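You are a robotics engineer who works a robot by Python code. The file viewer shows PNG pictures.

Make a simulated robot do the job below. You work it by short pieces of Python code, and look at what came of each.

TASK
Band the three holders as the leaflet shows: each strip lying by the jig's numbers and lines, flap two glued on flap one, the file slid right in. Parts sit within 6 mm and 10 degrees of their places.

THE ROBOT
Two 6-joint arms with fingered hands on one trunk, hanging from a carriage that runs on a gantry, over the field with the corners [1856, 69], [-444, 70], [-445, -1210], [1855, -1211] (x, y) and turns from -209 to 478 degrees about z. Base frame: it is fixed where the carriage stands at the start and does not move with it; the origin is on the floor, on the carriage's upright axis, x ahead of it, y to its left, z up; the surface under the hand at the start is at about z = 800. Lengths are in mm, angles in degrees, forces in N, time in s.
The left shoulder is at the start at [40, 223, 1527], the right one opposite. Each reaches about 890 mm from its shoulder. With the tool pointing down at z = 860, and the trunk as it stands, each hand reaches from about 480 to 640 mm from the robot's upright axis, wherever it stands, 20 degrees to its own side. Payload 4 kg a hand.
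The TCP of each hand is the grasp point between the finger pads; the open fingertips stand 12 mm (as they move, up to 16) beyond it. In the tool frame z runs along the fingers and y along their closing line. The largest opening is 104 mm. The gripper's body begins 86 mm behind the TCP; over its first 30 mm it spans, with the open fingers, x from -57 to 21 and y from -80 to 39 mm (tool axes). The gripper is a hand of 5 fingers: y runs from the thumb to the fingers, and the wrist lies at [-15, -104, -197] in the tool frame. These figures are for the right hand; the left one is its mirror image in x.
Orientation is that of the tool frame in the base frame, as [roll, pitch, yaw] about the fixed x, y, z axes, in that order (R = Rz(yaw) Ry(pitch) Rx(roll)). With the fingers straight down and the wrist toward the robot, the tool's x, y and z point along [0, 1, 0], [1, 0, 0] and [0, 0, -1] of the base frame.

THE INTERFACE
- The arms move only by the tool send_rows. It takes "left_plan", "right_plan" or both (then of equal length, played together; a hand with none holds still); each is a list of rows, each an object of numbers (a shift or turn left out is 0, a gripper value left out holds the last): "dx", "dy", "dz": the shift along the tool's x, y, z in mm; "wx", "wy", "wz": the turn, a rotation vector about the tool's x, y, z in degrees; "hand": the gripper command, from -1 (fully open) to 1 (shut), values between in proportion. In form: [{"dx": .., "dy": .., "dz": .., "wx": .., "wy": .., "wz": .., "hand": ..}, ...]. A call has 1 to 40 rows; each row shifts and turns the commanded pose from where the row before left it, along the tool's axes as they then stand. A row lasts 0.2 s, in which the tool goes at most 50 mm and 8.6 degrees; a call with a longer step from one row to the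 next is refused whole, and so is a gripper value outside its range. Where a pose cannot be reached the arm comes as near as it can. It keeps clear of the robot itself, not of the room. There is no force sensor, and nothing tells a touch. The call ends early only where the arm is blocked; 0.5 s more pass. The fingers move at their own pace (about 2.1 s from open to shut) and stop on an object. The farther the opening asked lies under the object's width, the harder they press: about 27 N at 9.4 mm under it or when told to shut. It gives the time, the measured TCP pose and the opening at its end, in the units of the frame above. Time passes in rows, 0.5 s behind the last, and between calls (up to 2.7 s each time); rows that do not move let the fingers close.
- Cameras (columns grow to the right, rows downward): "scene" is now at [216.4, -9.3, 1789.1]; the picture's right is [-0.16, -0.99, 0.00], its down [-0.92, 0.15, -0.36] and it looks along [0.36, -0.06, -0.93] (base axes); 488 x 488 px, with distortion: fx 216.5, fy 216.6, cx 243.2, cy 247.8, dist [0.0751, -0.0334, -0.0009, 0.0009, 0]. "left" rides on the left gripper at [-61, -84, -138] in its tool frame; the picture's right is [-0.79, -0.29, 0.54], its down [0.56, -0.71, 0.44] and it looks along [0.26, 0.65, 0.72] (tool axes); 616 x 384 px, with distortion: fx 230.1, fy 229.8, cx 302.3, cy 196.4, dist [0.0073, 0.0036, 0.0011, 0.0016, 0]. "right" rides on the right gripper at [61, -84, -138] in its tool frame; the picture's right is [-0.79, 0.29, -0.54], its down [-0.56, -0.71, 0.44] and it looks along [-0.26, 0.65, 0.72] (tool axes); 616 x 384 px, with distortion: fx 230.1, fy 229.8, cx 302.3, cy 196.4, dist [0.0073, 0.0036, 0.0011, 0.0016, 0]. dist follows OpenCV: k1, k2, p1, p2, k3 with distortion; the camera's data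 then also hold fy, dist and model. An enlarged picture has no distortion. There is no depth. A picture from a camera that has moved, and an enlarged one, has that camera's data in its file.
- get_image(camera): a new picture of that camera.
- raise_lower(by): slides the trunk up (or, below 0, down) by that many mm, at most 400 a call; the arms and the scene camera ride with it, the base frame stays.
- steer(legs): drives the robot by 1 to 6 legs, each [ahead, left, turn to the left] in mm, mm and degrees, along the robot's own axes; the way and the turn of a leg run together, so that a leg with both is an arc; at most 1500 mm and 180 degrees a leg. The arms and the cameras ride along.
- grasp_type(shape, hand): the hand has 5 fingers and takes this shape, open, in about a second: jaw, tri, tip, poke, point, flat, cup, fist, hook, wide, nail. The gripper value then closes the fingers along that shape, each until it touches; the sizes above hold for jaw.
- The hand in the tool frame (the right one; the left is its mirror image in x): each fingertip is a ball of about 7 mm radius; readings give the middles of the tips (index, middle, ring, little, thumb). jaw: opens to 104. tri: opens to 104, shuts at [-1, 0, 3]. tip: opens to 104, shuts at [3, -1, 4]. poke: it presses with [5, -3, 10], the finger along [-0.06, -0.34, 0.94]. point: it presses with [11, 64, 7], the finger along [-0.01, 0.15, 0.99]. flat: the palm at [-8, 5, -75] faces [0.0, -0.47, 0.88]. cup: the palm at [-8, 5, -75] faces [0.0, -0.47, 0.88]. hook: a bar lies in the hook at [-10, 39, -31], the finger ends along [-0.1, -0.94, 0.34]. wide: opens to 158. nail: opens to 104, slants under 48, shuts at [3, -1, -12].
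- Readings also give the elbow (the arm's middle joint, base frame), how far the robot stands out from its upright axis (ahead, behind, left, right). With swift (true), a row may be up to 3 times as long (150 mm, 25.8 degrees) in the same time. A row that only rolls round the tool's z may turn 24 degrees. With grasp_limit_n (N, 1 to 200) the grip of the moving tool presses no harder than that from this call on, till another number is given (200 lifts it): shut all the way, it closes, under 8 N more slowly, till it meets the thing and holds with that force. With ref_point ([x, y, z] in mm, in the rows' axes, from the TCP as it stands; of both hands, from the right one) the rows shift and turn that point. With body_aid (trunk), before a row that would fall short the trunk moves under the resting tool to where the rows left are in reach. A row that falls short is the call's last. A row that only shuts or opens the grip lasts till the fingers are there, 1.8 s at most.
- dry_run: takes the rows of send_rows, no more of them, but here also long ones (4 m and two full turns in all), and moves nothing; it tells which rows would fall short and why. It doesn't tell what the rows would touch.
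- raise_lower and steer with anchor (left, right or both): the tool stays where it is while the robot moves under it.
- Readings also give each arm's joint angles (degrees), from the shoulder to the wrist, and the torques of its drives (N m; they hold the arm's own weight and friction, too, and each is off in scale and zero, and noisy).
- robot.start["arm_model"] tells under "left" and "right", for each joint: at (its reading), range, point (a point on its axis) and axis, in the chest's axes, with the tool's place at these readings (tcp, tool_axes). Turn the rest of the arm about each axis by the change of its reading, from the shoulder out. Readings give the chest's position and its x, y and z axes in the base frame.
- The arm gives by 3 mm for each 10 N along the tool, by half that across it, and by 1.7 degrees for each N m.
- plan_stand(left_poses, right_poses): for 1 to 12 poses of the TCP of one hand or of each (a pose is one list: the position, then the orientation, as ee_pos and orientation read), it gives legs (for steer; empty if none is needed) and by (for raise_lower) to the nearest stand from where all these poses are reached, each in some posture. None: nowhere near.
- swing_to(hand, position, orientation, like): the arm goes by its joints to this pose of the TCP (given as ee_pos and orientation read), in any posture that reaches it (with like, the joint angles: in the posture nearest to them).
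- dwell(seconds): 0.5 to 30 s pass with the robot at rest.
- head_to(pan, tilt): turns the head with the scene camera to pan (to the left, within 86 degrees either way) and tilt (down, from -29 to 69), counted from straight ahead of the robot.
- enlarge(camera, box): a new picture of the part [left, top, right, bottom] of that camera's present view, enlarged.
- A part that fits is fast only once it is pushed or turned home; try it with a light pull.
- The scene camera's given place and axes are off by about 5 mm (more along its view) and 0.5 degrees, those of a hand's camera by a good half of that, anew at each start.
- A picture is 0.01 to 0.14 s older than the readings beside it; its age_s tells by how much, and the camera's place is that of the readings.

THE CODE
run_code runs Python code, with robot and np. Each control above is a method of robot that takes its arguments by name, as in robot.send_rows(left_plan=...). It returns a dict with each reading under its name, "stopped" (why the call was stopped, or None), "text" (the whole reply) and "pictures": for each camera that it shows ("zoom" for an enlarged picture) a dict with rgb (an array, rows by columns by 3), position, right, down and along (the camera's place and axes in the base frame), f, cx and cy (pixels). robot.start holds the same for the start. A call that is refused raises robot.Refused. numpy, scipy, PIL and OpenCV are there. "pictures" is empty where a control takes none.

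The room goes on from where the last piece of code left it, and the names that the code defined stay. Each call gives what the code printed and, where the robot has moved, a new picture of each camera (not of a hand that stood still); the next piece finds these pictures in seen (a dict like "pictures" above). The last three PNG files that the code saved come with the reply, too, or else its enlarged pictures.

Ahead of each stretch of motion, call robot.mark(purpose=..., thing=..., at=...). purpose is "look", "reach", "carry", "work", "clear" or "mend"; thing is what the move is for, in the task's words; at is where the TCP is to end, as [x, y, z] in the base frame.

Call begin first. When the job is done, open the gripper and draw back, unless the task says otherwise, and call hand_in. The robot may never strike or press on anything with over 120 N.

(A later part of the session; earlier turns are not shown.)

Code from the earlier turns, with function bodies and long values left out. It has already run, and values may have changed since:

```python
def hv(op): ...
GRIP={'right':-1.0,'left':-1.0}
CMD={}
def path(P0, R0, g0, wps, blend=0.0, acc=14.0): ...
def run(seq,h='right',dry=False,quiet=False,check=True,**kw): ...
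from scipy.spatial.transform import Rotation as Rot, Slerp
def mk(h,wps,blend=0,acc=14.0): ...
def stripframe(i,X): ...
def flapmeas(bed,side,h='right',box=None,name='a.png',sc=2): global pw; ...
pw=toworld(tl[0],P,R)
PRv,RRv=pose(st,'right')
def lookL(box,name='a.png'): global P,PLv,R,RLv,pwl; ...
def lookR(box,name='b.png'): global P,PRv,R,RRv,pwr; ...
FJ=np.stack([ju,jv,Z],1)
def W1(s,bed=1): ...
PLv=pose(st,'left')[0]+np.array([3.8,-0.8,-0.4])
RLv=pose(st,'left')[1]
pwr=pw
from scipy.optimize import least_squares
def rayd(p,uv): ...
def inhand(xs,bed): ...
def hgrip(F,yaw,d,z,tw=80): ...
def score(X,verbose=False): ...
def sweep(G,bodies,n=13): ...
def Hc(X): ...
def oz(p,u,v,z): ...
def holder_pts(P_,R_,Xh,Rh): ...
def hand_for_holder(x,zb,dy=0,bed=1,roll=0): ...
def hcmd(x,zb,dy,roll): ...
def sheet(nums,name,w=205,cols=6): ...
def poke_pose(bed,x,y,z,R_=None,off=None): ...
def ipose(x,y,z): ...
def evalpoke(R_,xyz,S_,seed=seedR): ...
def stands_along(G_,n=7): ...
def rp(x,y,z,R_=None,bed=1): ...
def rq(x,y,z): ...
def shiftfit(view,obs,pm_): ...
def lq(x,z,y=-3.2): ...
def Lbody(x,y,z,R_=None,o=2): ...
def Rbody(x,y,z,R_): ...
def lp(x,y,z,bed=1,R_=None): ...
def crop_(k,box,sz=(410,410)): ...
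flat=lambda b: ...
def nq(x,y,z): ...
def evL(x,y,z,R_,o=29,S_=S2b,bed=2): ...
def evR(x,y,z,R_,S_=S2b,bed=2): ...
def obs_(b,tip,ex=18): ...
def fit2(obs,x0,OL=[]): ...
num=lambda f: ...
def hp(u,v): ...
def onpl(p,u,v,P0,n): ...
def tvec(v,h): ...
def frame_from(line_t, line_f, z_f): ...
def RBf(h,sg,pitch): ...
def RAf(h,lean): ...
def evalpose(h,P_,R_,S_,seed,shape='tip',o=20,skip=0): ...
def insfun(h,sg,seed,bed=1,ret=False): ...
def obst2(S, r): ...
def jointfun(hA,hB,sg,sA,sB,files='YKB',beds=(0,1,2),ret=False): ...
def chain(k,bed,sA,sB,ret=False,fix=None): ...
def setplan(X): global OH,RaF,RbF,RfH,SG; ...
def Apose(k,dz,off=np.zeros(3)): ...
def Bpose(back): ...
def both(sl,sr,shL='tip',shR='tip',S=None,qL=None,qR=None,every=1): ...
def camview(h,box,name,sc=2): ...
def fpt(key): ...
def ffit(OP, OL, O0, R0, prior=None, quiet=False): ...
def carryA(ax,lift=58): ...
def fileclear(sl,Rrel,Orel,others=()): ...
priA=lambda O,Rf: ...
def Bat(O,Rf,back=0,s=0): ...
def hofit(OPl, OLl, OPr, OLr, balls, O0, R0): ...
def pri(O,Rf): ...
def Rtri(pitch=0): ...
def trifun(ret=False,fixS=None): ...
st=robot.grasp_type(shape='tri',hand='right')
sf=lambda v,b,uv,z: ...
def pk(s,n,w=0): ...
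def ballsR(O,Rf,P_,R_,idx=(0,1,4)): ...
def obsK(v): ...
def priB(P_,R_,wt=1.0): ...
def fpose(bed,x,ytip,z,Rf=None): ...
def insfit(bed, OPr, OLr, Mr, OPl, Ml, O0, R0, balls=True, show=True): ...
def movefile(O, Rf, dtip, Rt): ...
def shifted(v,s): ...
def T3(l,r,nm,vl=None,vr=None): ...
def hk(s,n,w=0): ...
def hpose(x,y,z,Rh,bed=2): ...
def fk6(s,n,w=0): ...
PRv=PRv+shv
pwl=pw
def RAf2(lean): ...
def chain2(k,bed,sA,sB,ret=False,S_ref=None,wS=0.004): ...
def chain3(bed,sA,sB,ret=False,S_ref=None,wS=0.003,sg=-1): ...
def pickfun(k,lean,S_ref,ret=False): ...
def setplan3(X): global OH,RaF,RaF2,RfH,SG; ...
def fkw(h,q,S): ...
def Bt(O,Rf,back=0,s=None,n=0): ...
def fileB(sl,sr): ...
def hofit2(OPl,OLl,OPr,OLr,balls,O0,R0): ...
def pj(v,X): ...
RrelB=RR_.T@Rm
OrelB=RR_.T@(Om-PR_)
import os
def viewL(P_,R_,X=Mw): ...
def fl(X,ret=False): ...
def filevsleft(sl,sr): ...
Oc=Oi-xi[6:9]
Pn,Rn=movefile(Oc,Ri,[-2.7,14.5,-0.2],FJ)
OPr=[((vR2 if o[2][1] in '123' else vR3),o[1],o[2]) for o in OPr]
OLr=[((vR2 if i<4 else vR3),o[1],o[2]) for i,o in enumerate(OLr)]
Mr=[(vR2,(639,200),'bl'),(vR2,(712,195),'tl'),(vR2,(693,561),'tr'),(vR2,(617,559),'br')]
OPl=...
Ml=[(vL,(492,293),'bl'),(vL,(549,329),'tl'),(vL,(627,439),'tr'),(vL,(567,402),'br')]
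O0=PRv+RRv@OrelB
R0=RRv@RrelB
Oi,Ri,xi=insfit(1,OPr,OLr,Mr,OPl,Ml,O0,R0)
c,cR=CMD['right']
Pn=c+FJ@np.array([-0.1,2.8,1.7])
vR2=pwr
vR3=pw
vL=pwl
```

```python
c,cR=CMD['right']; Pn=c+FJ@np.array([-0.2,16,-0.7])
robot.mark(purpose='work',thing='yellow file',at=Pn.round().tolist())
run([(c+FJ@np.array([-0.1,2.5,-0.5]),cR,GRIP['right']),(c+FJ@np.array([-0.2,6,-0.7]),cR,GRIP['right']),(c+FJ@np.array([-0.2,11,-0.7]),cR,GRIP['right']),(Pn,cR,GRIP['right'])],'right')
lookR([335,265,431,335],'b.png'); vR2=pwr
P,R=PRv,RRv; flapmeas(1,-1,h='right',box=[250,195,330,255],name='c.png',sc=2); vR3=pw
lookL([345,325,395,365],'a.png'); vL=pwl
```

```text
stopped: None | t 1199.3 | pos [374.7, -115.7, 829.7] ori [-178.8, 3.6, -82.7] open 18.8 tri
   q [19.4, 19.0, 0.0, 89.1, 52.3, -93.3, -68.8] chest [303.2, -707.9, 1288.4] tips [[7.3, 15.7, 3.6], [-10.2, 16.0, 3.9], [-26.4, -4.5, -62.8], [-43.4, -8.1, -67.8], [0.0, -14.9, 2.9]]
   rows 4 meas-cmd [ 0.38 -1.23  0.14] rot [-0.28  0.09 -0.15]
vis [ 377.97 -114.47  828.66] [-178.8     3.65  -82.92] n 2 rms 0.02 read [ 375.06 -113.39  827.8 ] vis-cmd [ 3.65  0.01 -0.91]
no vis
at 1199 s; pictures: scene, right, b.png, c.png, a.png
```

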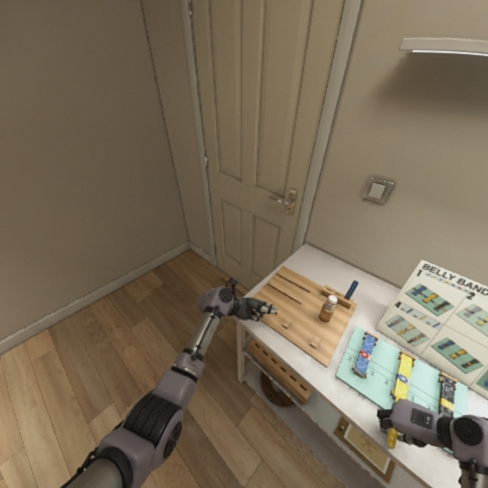

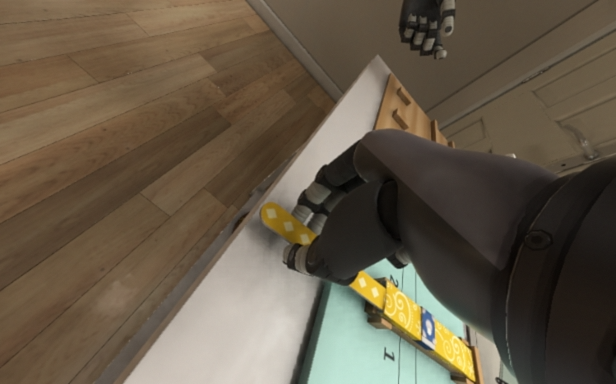

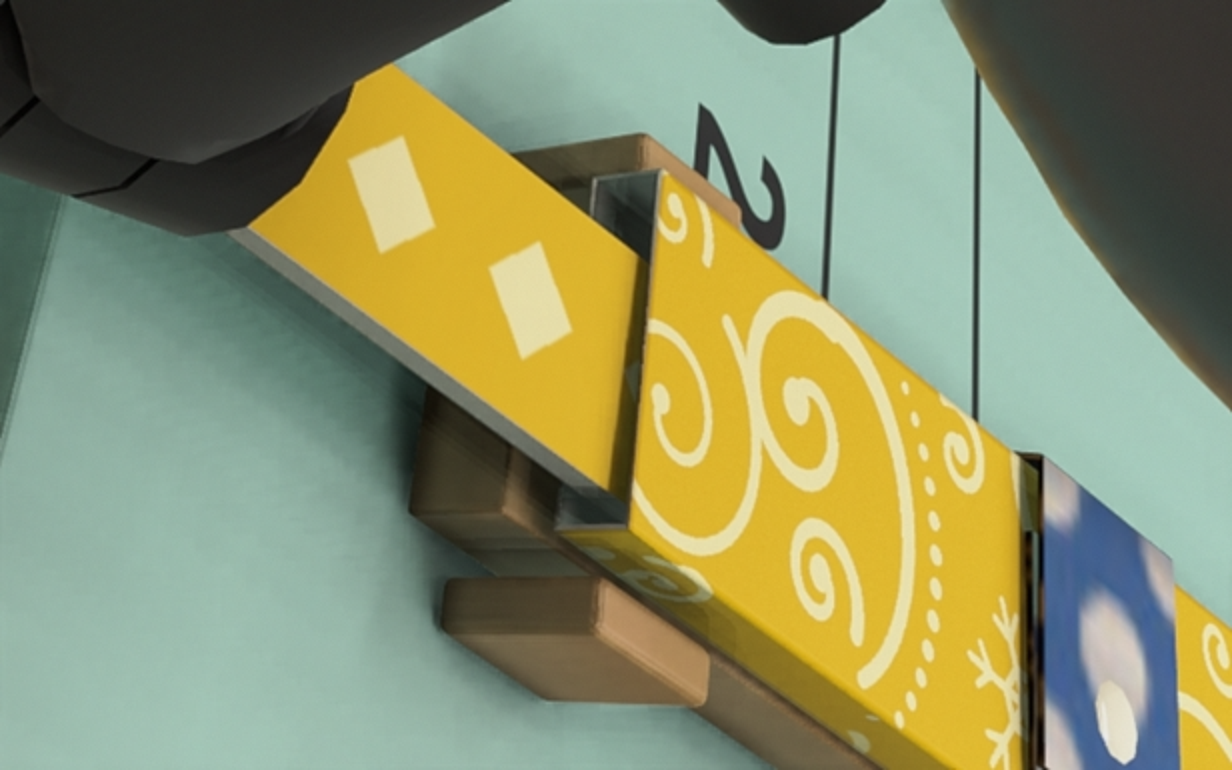

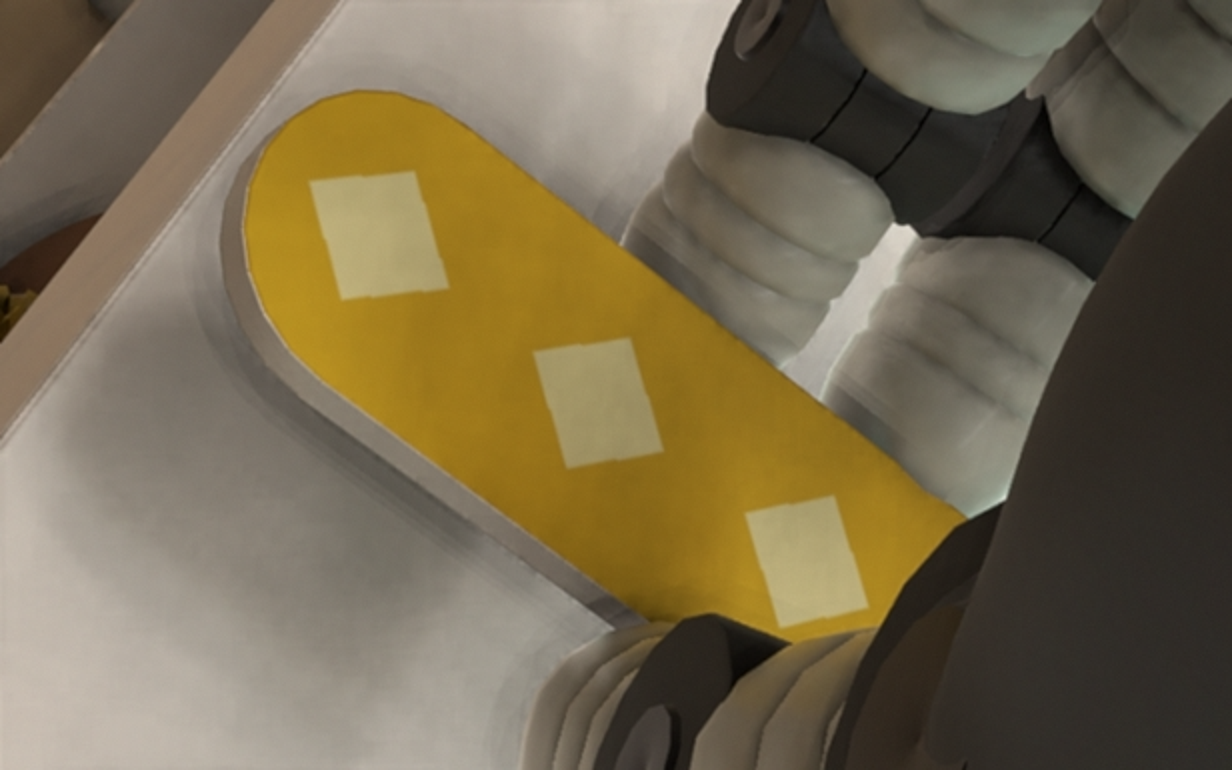

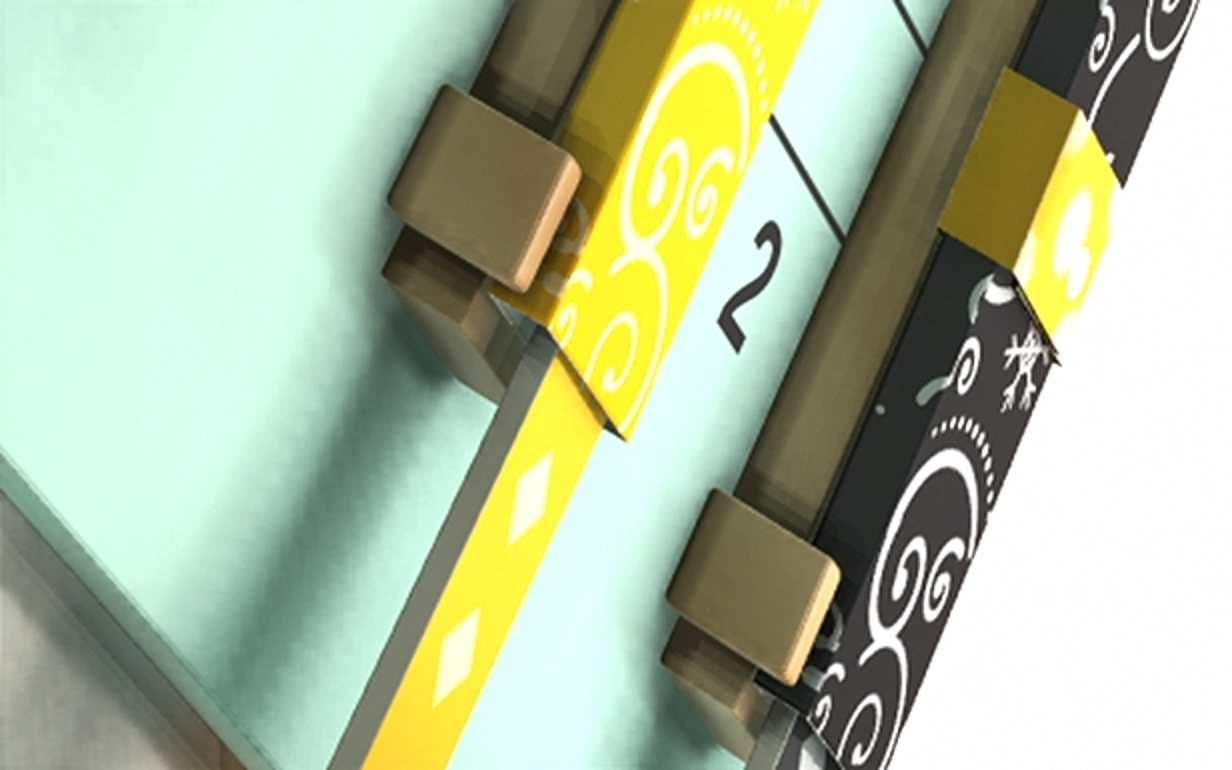

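```python
T=np.array(st['right_fingertips']); print([stripframe(1,PRv+RRv@T[i]).round(1) for i in (0,1,4)])
ym=stripframe(1,PRv+RRv@T[1])[1]; d=-74-ym; print(d)
c,cR=CMD['right']; Pn=c+FJ@np.array([-1.2,d,-0.4])
robot.mark(purpose='work',thing='yellow file',at=Pn.round().tolist())
run(mk('right',[dict(p=c+FJ@np.array([-1.0,15,-0.2]),v=7),dict(p=Pn,v=8)],acc=4),'right')
lookR([250,195,420,335],'b.png'); vR2=pwr
lookL([335,305,415,375],'a.png'); vL=pwl
T=np.array(st['right_fingertips']); print([stripframe(1,PRv+RRv@T[i]).round(1) for i in (0,1,4)])
```

```text
[array([ -14.2, -167.9,  824.3]), array([ -15. , -150.4,  825.1]), array([  16.1, -159.8,  826.1])]
76.42404716547097
stopped: None | t 1201.8 | pos [364.6, -40.3, 830.1] ori [-178.8, 3.6, -82.7] open 18.8 tri
   q [35.5, 16.6, 0.0, 64.2, 48.5, -90.5, -78.8] chest [303.3, -707.9, 1288.4] tips [[7.3, 15.7, 3.6], [-10.2, 16.0, 3.9], [-26.4, -4.5, -62.8], [-43.4, -8.1, -67.8], [0.0, -14.9, 2.9]]
   rows 11 meas-cmd [-1.29 -1.79  0.94] rot [-0.28  0.09 -0.15]
vis [368.   -39.63 829.01] [-178.92    3.53  -82.91] n 1 rms 0.00 read [365.03 -40.02 829.88] vis-cmd [ 2.12 -1.12 -0.15]
no vis
[array([-17.1, -92.5, 824.7]), array([-17.9, -75. , 825.4]), array([ 13.3, -84.4, 826.4])]
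at 1202 s; pictures: scene, right, b.png, a.png
```

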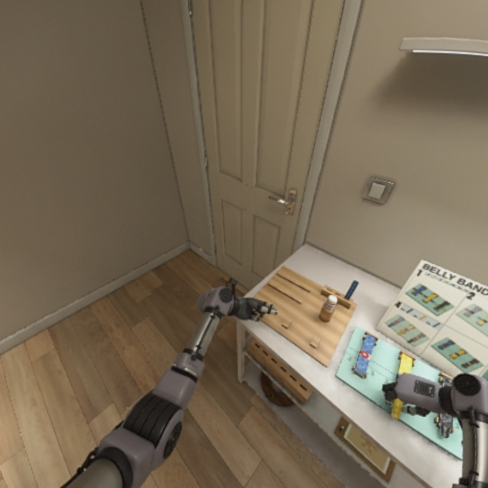

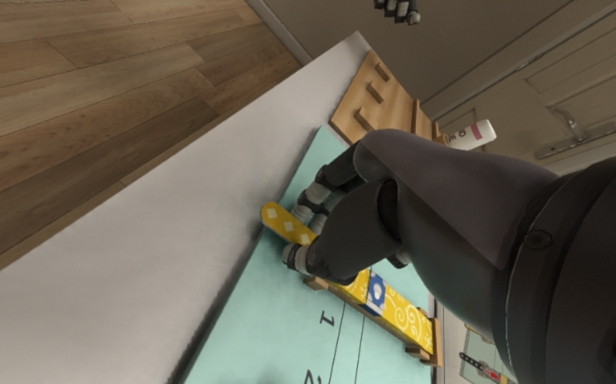

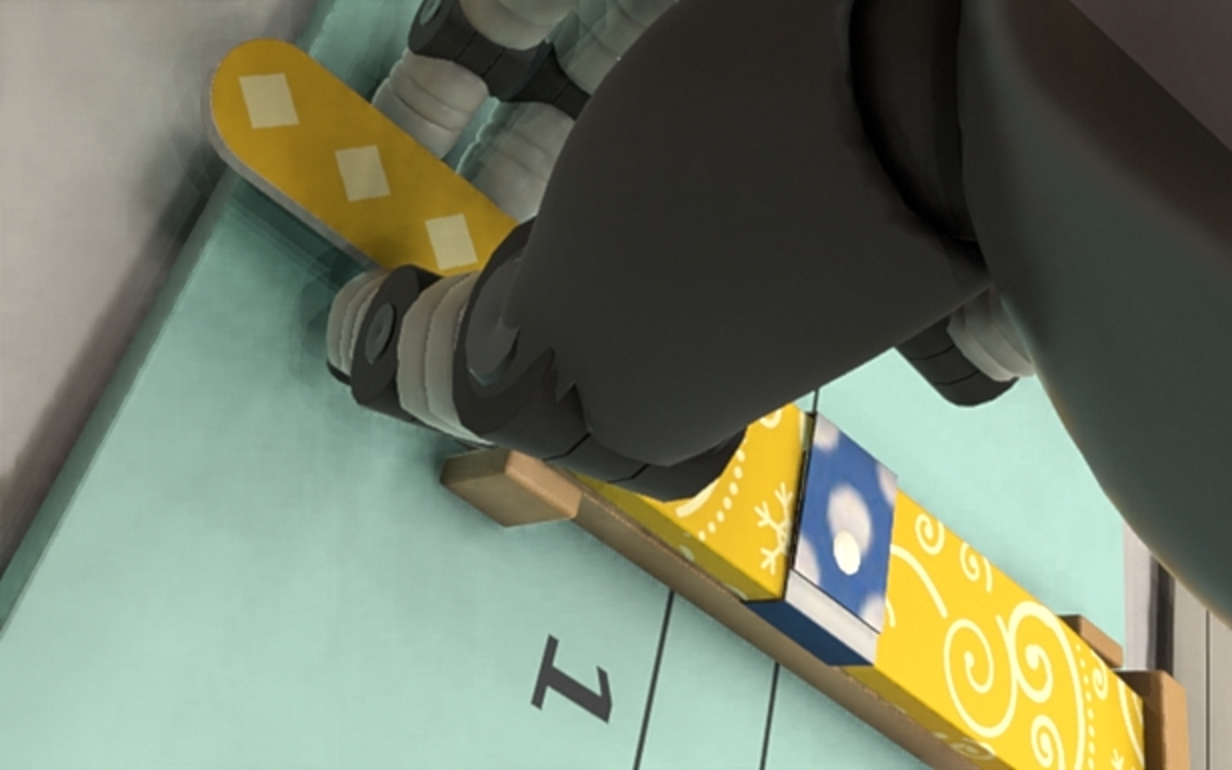

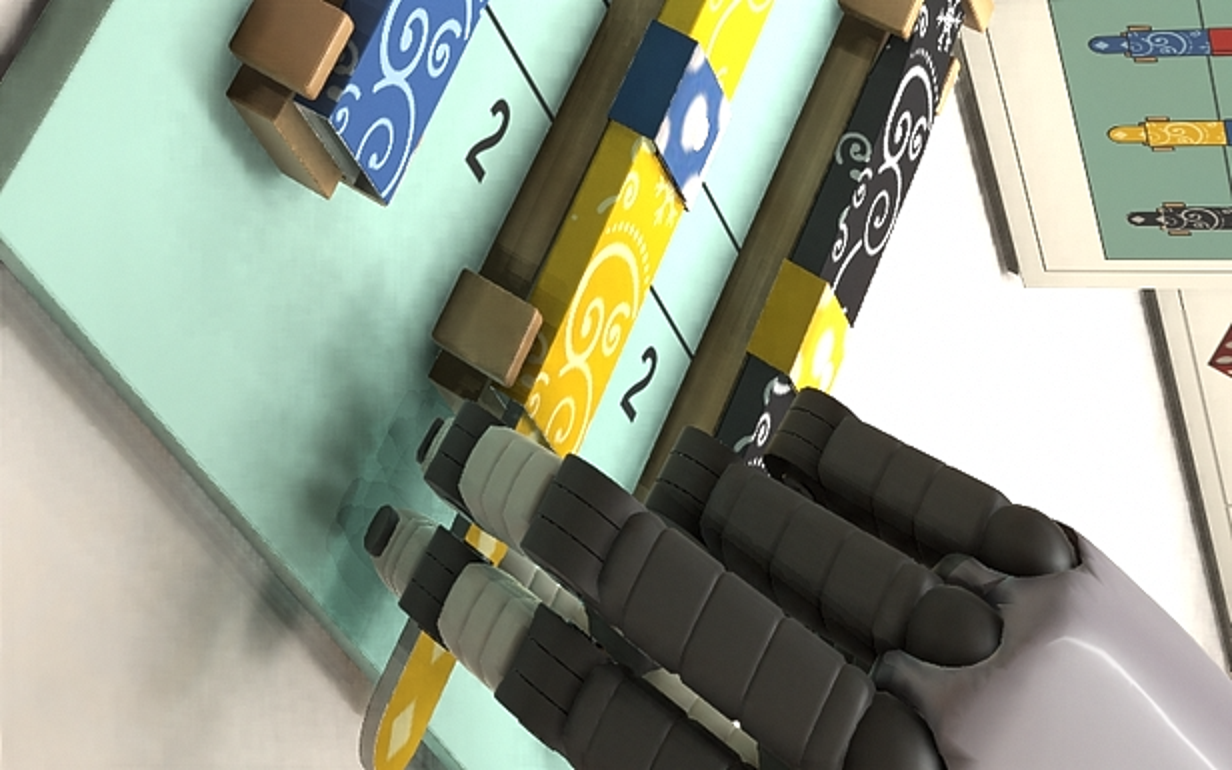

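```python
c,cR=CMD['right']
Pn=c+FJ@np.array([-4.4,-47.8,-0.4])
robot.mark(purpose='reach',thing='yellow file',at=Pn.round().tolist())
seq=[(c,cR,hv(20)),(c,cR,hv(26))]+path(c,cR,hv(26),[dict(p=c+FJ@np.array([0,-36,-0.2]),g=hv(26),v=14),dict(p=c+FJ@np.array([-1.5,-45,-0.4]),g=hv(20),v=8),dict(p=Pn,g=hv(14),v=4)],acc=8)+[(Pn,cR,hv(9.5))]
run(seq,'right')
lookR([270,215,400,325],'b.png'); vR2=pwr
lookL([335,320,405,384],'a.png'); vL=pwl
T=np.array(st['right_fingertips']); print([stripframe(1,PRv+RRv@T[i]).round(1) for i in (0,1,4)])
```

```text
stopped: None | t 1205.6 | pos [366.4, -87.6, 828.8] ori [-178.8, 3.7, -82.7] open 8.9 tri
   q [25.1, 17.3, 0.0, 80.8, 50.2, -92.7, -72.1] chest [303.3, -708.0, 1288.4] tips [[6.0, 12.0, 4.4], [-10.3, 12.3, 4.6], [-26.5, -8.5, -55.0], [-42.3, -10.0, -61.2], [0.3, -10.8, 3.3]]
   rows 9 meas-cmd [ 0.36 -1.09  0.04] rot [-0.18  0.1  -0.15]
vis [369.05 -87.06 828.1 ] [-178.81    3.7   -82.92] n 2 rms 0.00 read [366.76 -88.36 828.02] vis-cmd [ 3.02 -0.55 -0.67]
no vis
[array([ -16.8, -138.3,  823.1]), array([ -17.6, -122. ,  823.9]), array([   5.8, -132.1,  825. ])]
at 1206 s; pictures: scene, right, b.png, a.png
```

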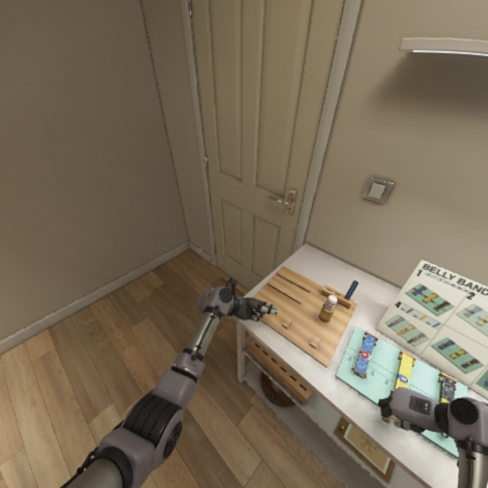

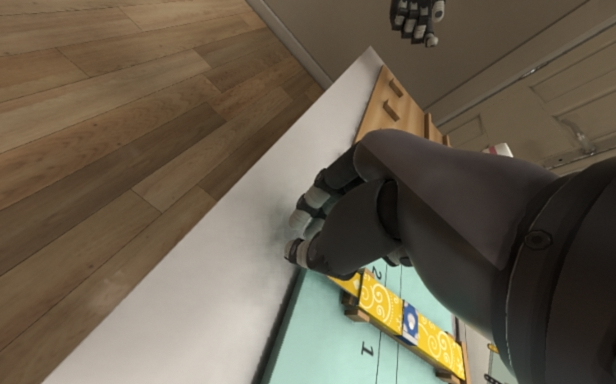

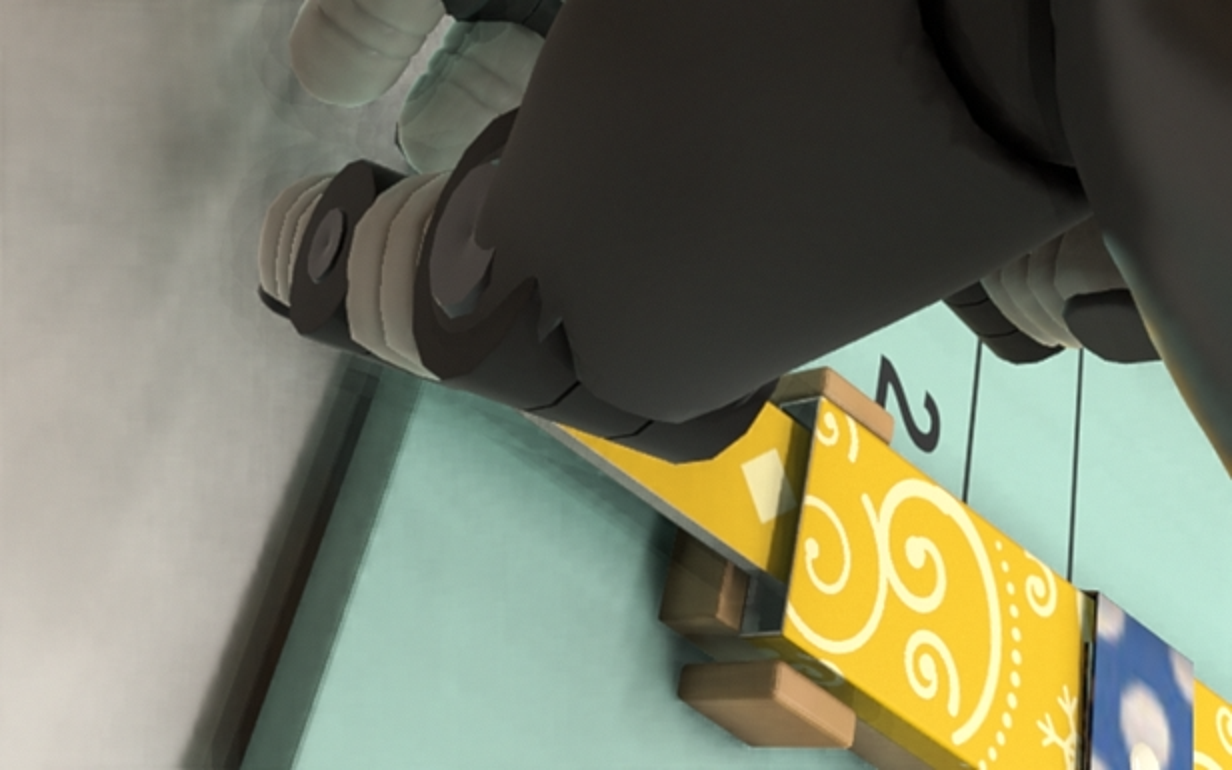

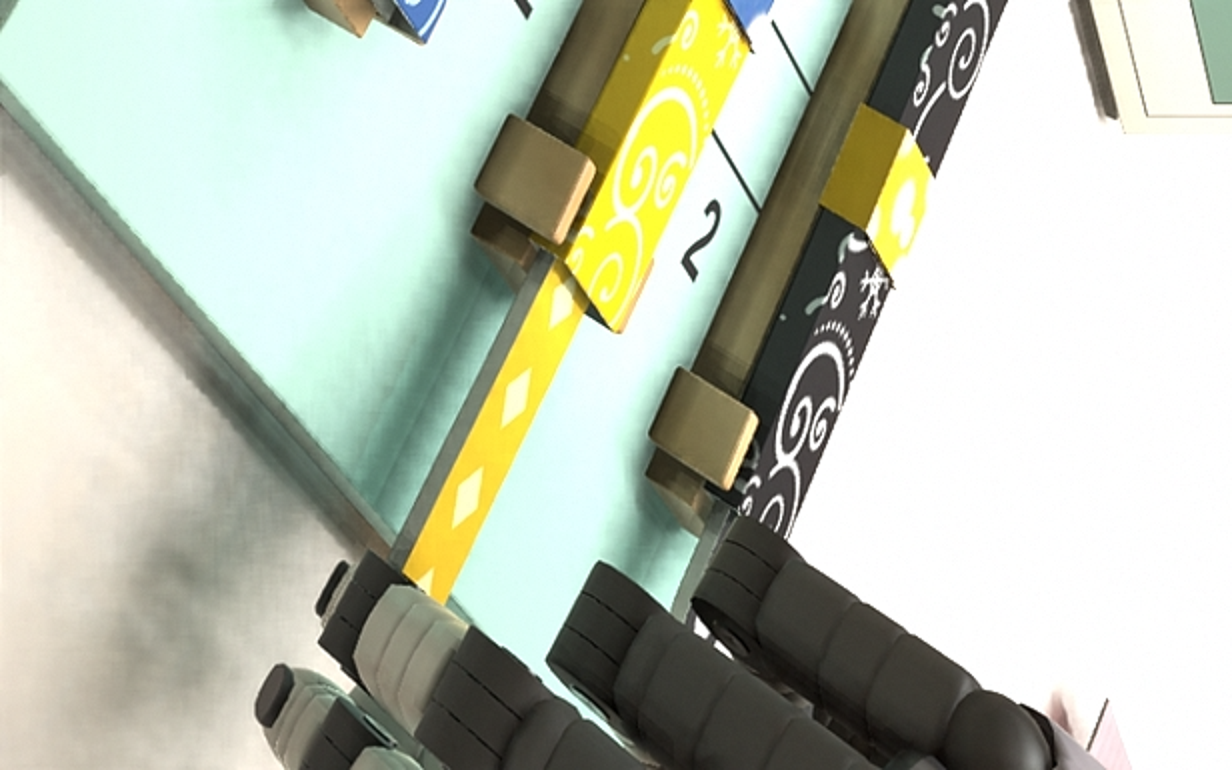

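```python
OPr=[(vR2,uv,k) for uv,k in [((741,463),'D6b'),((776,449),'D6l'),((762,523),'D6r')]]
OLr=[(vR2,(562,427),(10,1.5)),(vR2,(765,569),(10,1.5)),(vR2,(775,407),(-10,1.5))]
Mr=[(vR2,(821,397),'tl'),(vR2,(782,635),'tr'),(vR2,(743,633),'br')]
OPl=[(vL,uv,k) for uv,k in [((551,331),'D6b'),((531,367),'D7t'),((502,427),'D7b'),((505,389),'D7l'),((526,407),'D7r'),((483,467),'D8t'),((452,529),'D8b'),((456,489),'D8l'),((478,508),'D8r')]]
Ml=[(vL,(532,238),'bl'),(vL,(565,258),'tl'),(vL,(621,334),'tr'),(vL,(586,313),'br')]
Oi,Ri,xi=insfit(1,OPr,OLr,Mr,OPl,Ml,W1([-2,-108,825],1),FJ,balls=False)
print('tail',stripframe(1,Oi+Ri@[0,-15,0]))
```

```text
rms 0.20 shift [-1.4 -4.7  1.5] mouth [ -3.  -64.6 826.5  30.    6.3] tip [ -5.   23.7 827.4] tip-mouth [-2.  88.3  1. ] pitch,roll,yaw [ 1.5 -2.   0.1]
balls [[-14.0, -31.6, 2.0], [-14.7, -15.3, 2.5], [8.6, -25.3, 3.0]]
tail [  -4.62 -126.25  823.5 ]
at 1206 s; pictures: none, as the robot has not moved
```

```python
lookR([325,260,389,320],'b.png'); vR2=pwr
lookL([335,338,375,384],'a.png'); vL=pwl
P,R=PLv,RLv; flapmeas(1,-1,h='left',box=[350,328,386,358],name='c.png',sc=2); vL2=pw
```

```text
vis [369.05 -87.06 828.1 ] [-178.81    3.7   -82.92] n 2 rms 0.00 read [366.76 -88.36 828.02] vis-cmd [ 3.02 -0.55 -0.67]
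no vis
at 1206 s; pictures: b.png, a.png, c.png
```

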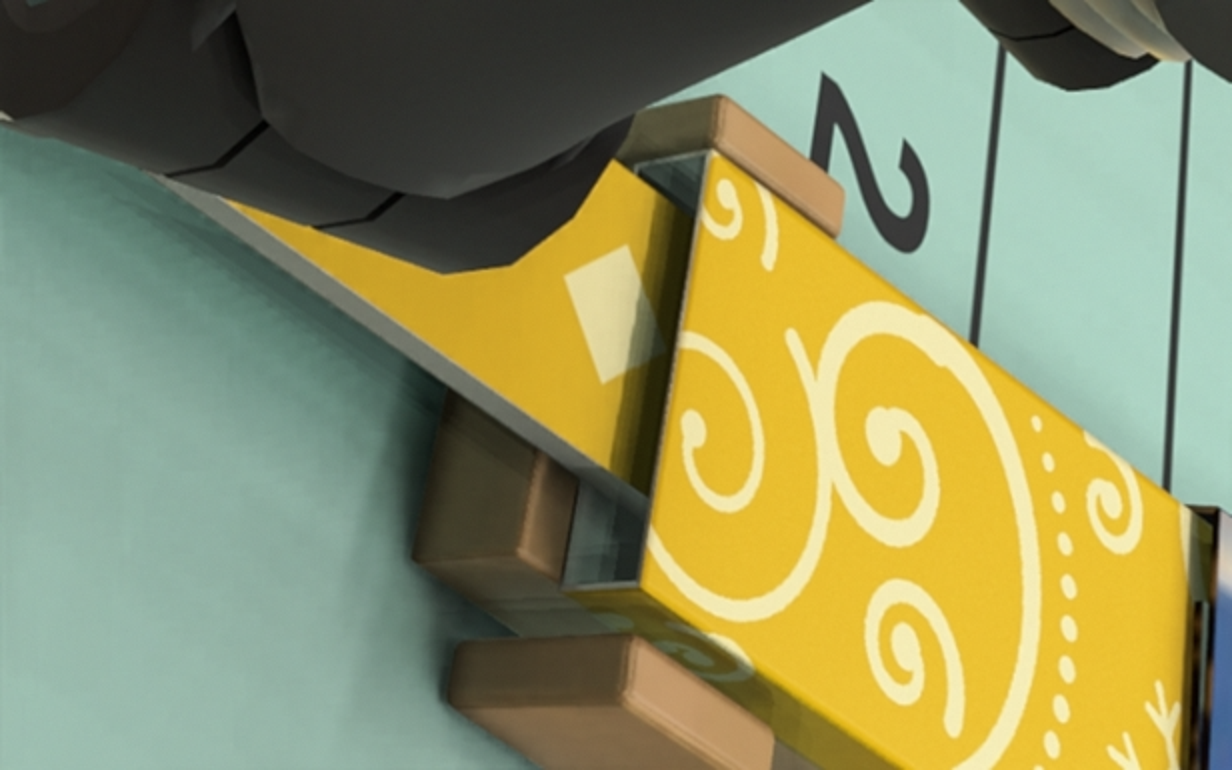

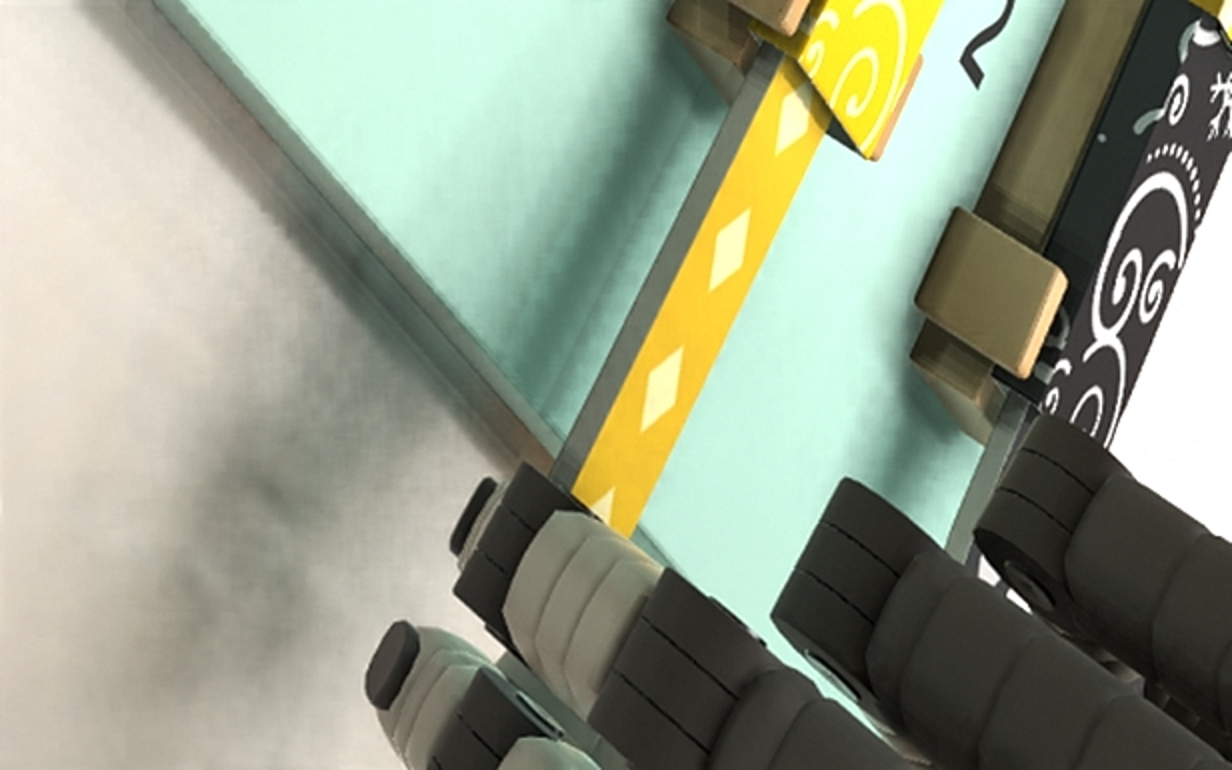

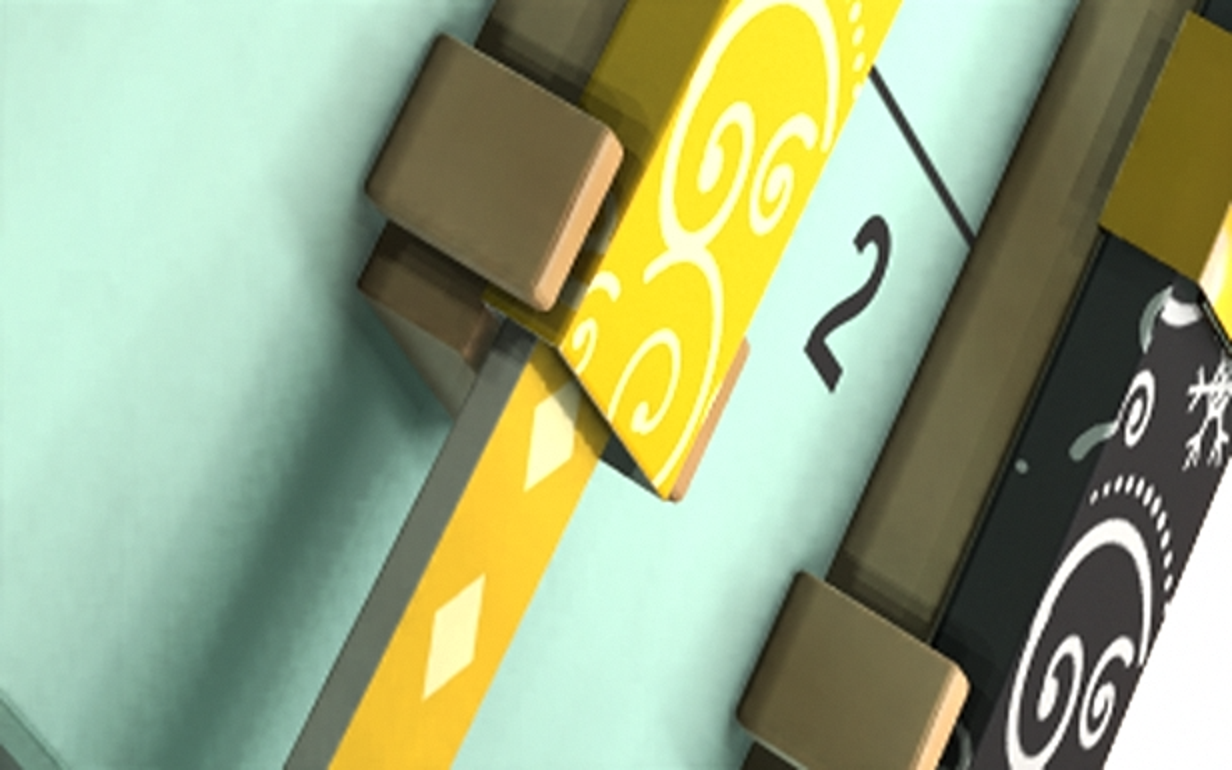

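```python
def insfit2(bed,OPr,OLr,Mr,OPl,OLl,Ml,O0,R0,sh0=(0,-2.6,-1.2),ws=0.5):
    T=np.array(st['right_fingertips']); C={'tl':(-1,1),'tr':(1,1),'bl':(-1,-1),'br':(1,-1)}
    def un(x): return O0+x[:3],Rot.from_rotvec(np.radians(x[3:6])).as_matrix()@R0
    def rs(x):
        O,Rf=un(x); r=[]
        for OP,OL,M,sh in ((OPr,OLr,Mr,x[6:9]),(OPl,OLl,Ml,np.zeros(3))):
            for v,uv,k in OP:
                o,d=rayd(v,uv); e=O+Rf@fpt(k)-o-sh; r+=list(e-d*(e@d))
            for v,uv,(w,n) in OL:
                o,d=rayd(v,uv); nn=np.cross(d,Rf[:,1]); r.append((O+Rf@np.array([w,0,n])-o-sh)@nn/np.linalg.norm(nn))
            for v,uv,k in M:
                X=W1([x[9]+C[k][0]*29.5/2,x[10],x[11]+C[k][1]*6.9/2],bed); o,d=rayd(v,uv); e=X-o-sh; r+=list(e-d*(e@d))
        r+=list((x[6:9]-np.array(sh0))*ws)
        return np.array(r)
    s=least_squares(rs,np.r_[np.zeros(6),sh0,-1,-62,826.5]); x=s.x; O,Rf=un(x); ang=np.degrees(Rot.from_matrix(FJ.T@Rf).as_rotvec()); tail=stripframe(bed,O+Rf@[0,-15,0])
    print('rms %.2f'%np.sqrt(np.mean(s.fun**2)),'shift',x[6:9].round(1),'mouth',x[9:12].round(1),'tail',tail.round(1),'out %.1f'%(x[10]-tail[1]),'pitch,roll,yaw',ang.round(1))
    print('balls',ballsR(O,Rf,PRv+x[6:9],RRv).tolist())
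    return O,Rf,x
OPr=[(vR2,uv,k) for uv,k in [((564,276),'D6b'),((627,244),'D6l'),((603,385),'D6r'),((662,351),'D6t')]]
OLr=[(vR2,(235,206),(10,1.5)),(vR2,(610,472),(10,1.5)),(vR2,(620,162),(-10,1.5)),(vR2,(665,197),(-10,1.5))]
Mr=[(vR2,(710,149),'tl'),(vR2,(640,587),'tr'),(vR2,(562,589),'br'),(vR2,(634,165),'bl')]
OPl=[(vL,uv,k) for uv,k in [((777,155),'D6b'),((750,207),'D7t'),((709,292),'D7b'),((716,235),'D7l'),((743,264),'D7r'),((683,345),'D8t'),((640,432),'D8b'),((648,374),'D8l'),((676,402),'D8r'),((614,487),'D9t')]]
OPl+=[(vL2,uv,k) for uv,k in [((524,493),'D6b'),((485,572),'D7t'),((423,700),'D7b'),((434,615),'D7l'),((475,658),'D7r')]]
OLl=[(vL,(573,490),(-10,1.5)),(vL,(633,533),(10,1.5)),(vL2,(330,767),(-10,1.5)),(vL2,(530,356),(-10,1.5)),(vL2,(596,461),(10,1.5)),(vL2,(446,767),(10,1.5))]
Ml=[(vL2,(483,303),'bl'),(vL2,(556,346),'tl'),(vL2,(666,500),'tr')]
for ws in (0.1,0.5,2): Oi,Ri,xi=insfit2(1,OPr,OLr,Mr,OPl,OLl,Ml,W1([-2,-108,825],1),FJ,ws=ws)
```

```text
rms 0.14 shift [ 0.5 -3.  -1. ] mouth [ -0.1 -64.4 824.8] tail [  -2.2 -125.7  822.6] out 61.3 pitch,roll,yaw [ 0.9  0.3 -0.3]
balls [[-14.3, -30.7, -0.4], [-15.2, -14.4, 0.2], [8.2, -24.3, 1.6]]
rms 0.14 shift [ 0.  -2.8 -1.3] mouth [ -0.3 -64.4 824.9] tail [  -2.5 -125.8  822.7] out 61.3 pitch,roll,yaw [ 0.9  0.3 -0.3]
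balls [[-14.5, -30.4, -0.7], [-15.4, -14.1, -0.2], [8.1, -24.0, 1.2]]
rms 0.14 shift [-0.  -2.7 -1.3] mouth [ -0.3 -64.4 824.9] tail [  -2.5 -125.8  822.7] out 61.4 pitch,roll,yaw [ 1.   0.3 -0.3]
balls [[-14.5, -30.3, -0.7], [-15.4, -14.0, -0.1], [8.0, -23.9, 1.2]]
at 1206 s; pictures: none, as the robot has not moved
```

```python
c,cR=CMD['right']; T=np.array(st['right_fingertips']); th=c+cR@T[4]
dR=Rot.from_rotvec(FJ@np.radians([-3,4,0])).as_matrix(); Rn=dR@cR
def thp(d): return th+FJ@np.array(d,float)-Rn@T[4]
Pn=thp([-1.8,14,-2.5])
robot.mark(purpose='work',thing='yellow file',at=Pn.round().tolist())
run(mk('right',[dict(p=thp([-1.5,0.5,-2.4]),R=Rn,v=3,w=2.5),dict(p=Pn,v=4)],acc=4),'right')
lookR([300,245,396,325],'b.png'); vR2=pwr
lookL([335,328,385,384],'a.png'); vL=pwl
T=np.array(st['right_fingertips']); print([stripframe(1,PRv+RRv@T[i]).round(1) for i in (0,1,4)])
```

```text
stopped: None | t 1207.1 | pos [361.3, -73.2, 826.7] ori [177.1, 0.6, -82.9] open 9.1 tri
   q [29.9, 18.1, 0.0, 71.6, 55.0, -92.3, -74.6] chest [303.3, -707.9, 1288.4] tips [[5.9, 10.3, 4.1], [-10.3, 12.3, 4.6], [-26.5, -8.5, -55.0], [-42.3, -10.0, -61.2], [0.3, -10.8, 3.3]]
   rows 6 meas-cmd [-1.84 -0.66 -0.32] rot [-0.41  0.07 -0.18]
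vis [364.44 -73.31 825.62] [177.12   0.61 -83.02] n 1 rms 0.00 read [362.04 -74.3  825.76] vis-cmd [ 1.3  -0.77 -1.41]
no vis
[array([ -18.7, -124.3,  822. ]), array([ -21.2, -108.2,  821.8]), array([   2.2, -118.1,  821.8])]
at 1207 s; pictures: scene, right, b.png, a.png
```

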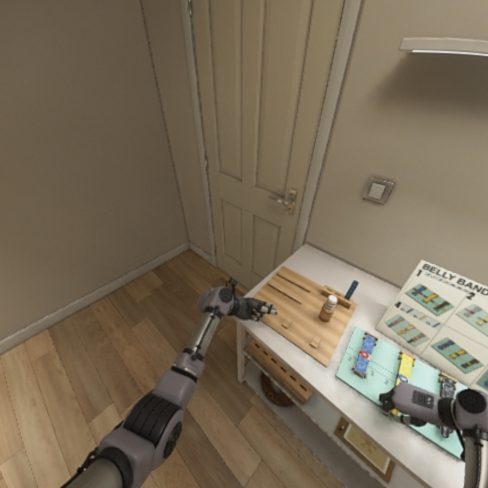

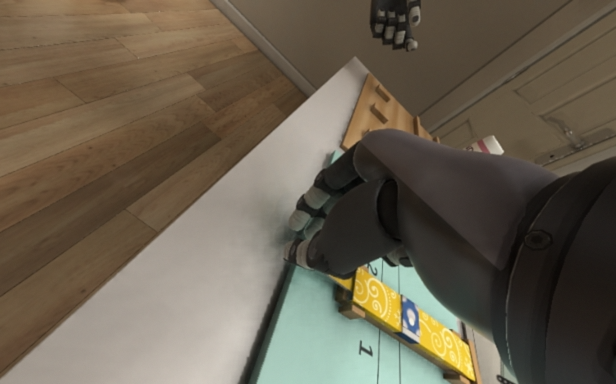

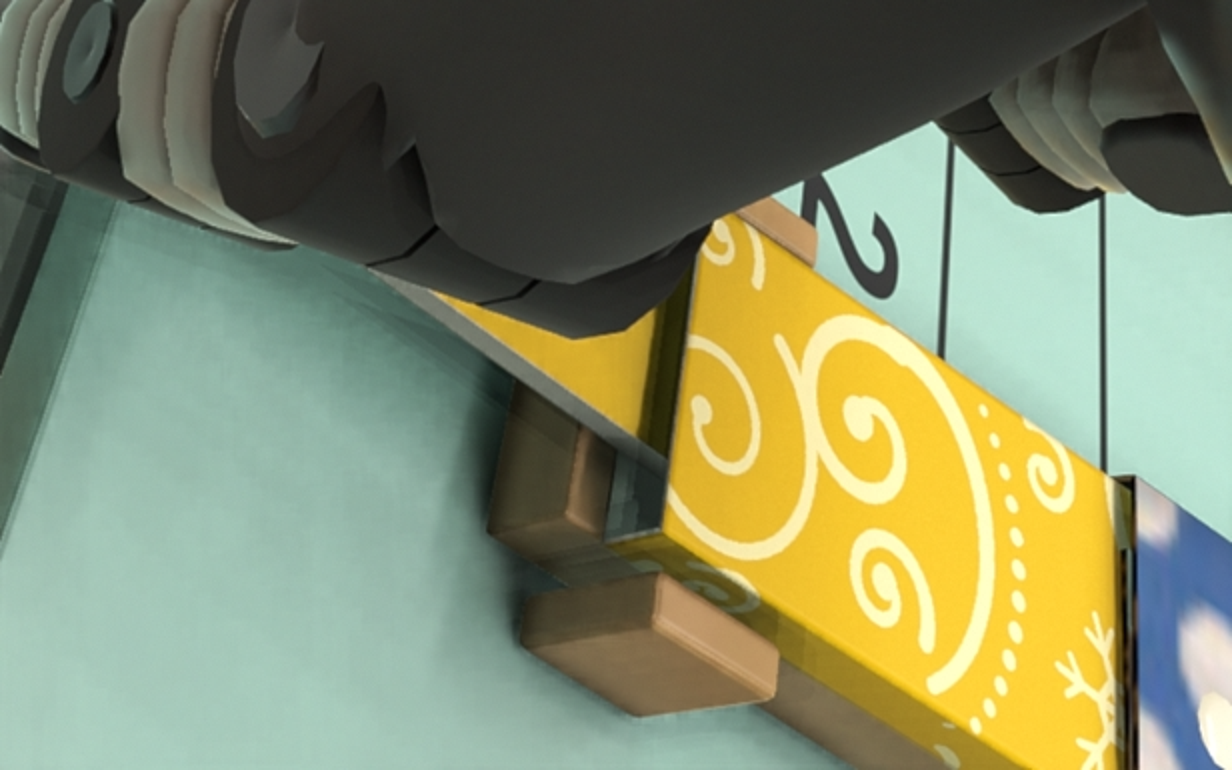

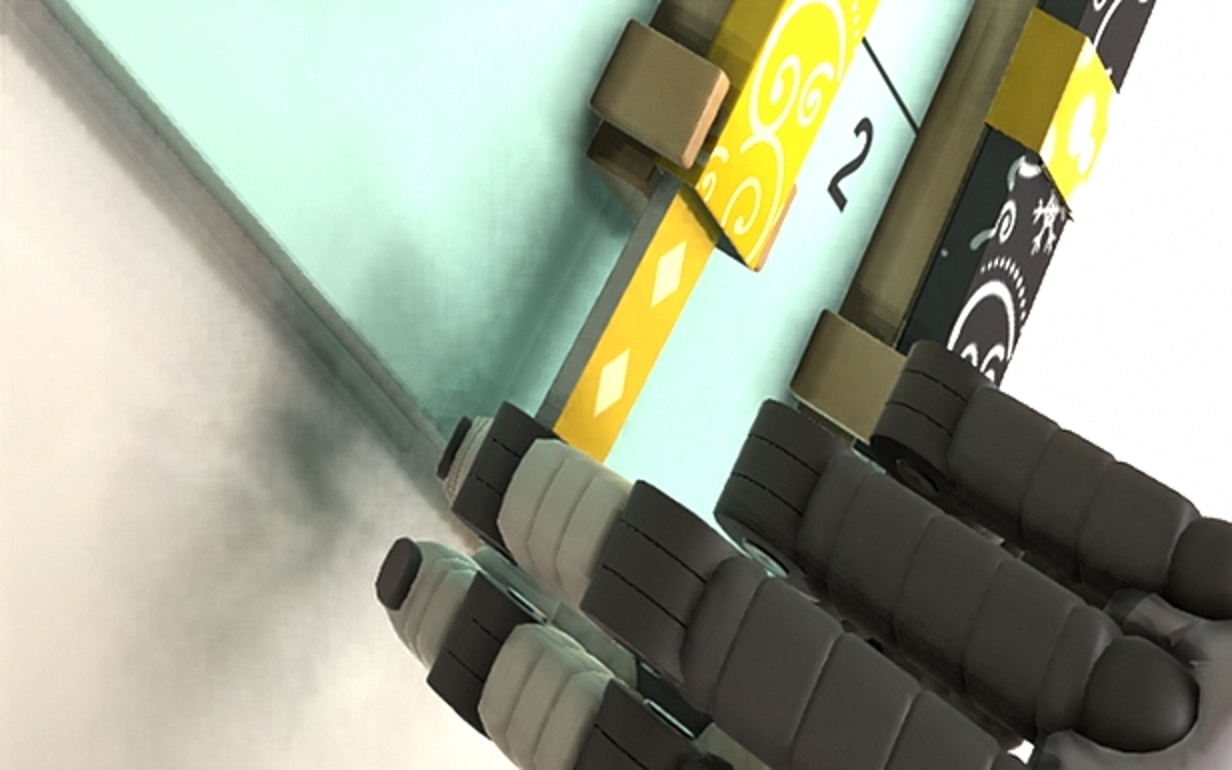

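```python
def outL(v,pts,mouth,bed=1,zf=824.9,zm=828.4):
    # protrusion from diamond centres in a left view (planar), mouth from its top corners
    ym=np.mean([sf(v,bed,m,zm)[1] for m in mouth]); r=[]
    for uv,k in pts:
        y=sf(v,bed,uv,zf)[1]; r.append(ym-(y-(fpt(k)[1]+15)))
    return np.round(r,1)
o=outL(vL,[((668,274),'D7'),((612,383),'D8')],[(695,189),(755,268)]); print(o)
d=o.mean()-26.3; print(d)
c,cR=CMD['right']; Pn=c+FJ@np.array([1.0,d-0.8,0.9])
robot.mark(purpose='work',thing='yellow file',at=Pn.round().tolist())
run(mk('right',[dict(p=c+FJ@np.array([0.6,6,0.6]),v=5),dict(p=Pn,v=5)],acc=3),'right')
lookR([300,245,396,325],'b.png'); vR2=pwr
lookL([335,328,385,384],'a.png'); vL=pwl
T=np.array(st['right_fingertips']); print([stripframe(1,PRv+RRv@T[i]).round(1) for i in (0,1,4)])
```

```text
[51.6 51.6]
25.3
stopped: None | t 1208.6 | pos [360.8, -49.5, 828.5] ori [177.1, 0.6, -83.0] open 9.1 tri
   q [35.9, 17.5, 0.0, 62.0, 53.6, -91.2, -78.6] chest [303.3, -708.1, 1288.4] tips [[5.9, 10.3, 4.1], [-10.3, 12.3, 4.6], [-26.5, -8.5, -55.0], [-42.3, -10.0, -61.2], [0.3, -10.8, 3.3]]
   rows 6 meas-cmd [-1.01 -1.44  0.58] rot [-0.41  0.07 -0.28]
vis [362.77 -48.18 825.97] [177.09   0.6  -83.08] n 1 rms 0.00 read [360.92 -49.34 825.9 ] vis-cmd [ 0.95 -0.12 -1.95]
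no vis
[array([-18. , -99.1, 822.3]), array([-20.4, -83. , 822.1]), array([  3. , -93. , 822.1])]
at 1209 s; pictures: scene, right, b.png, a.png
```

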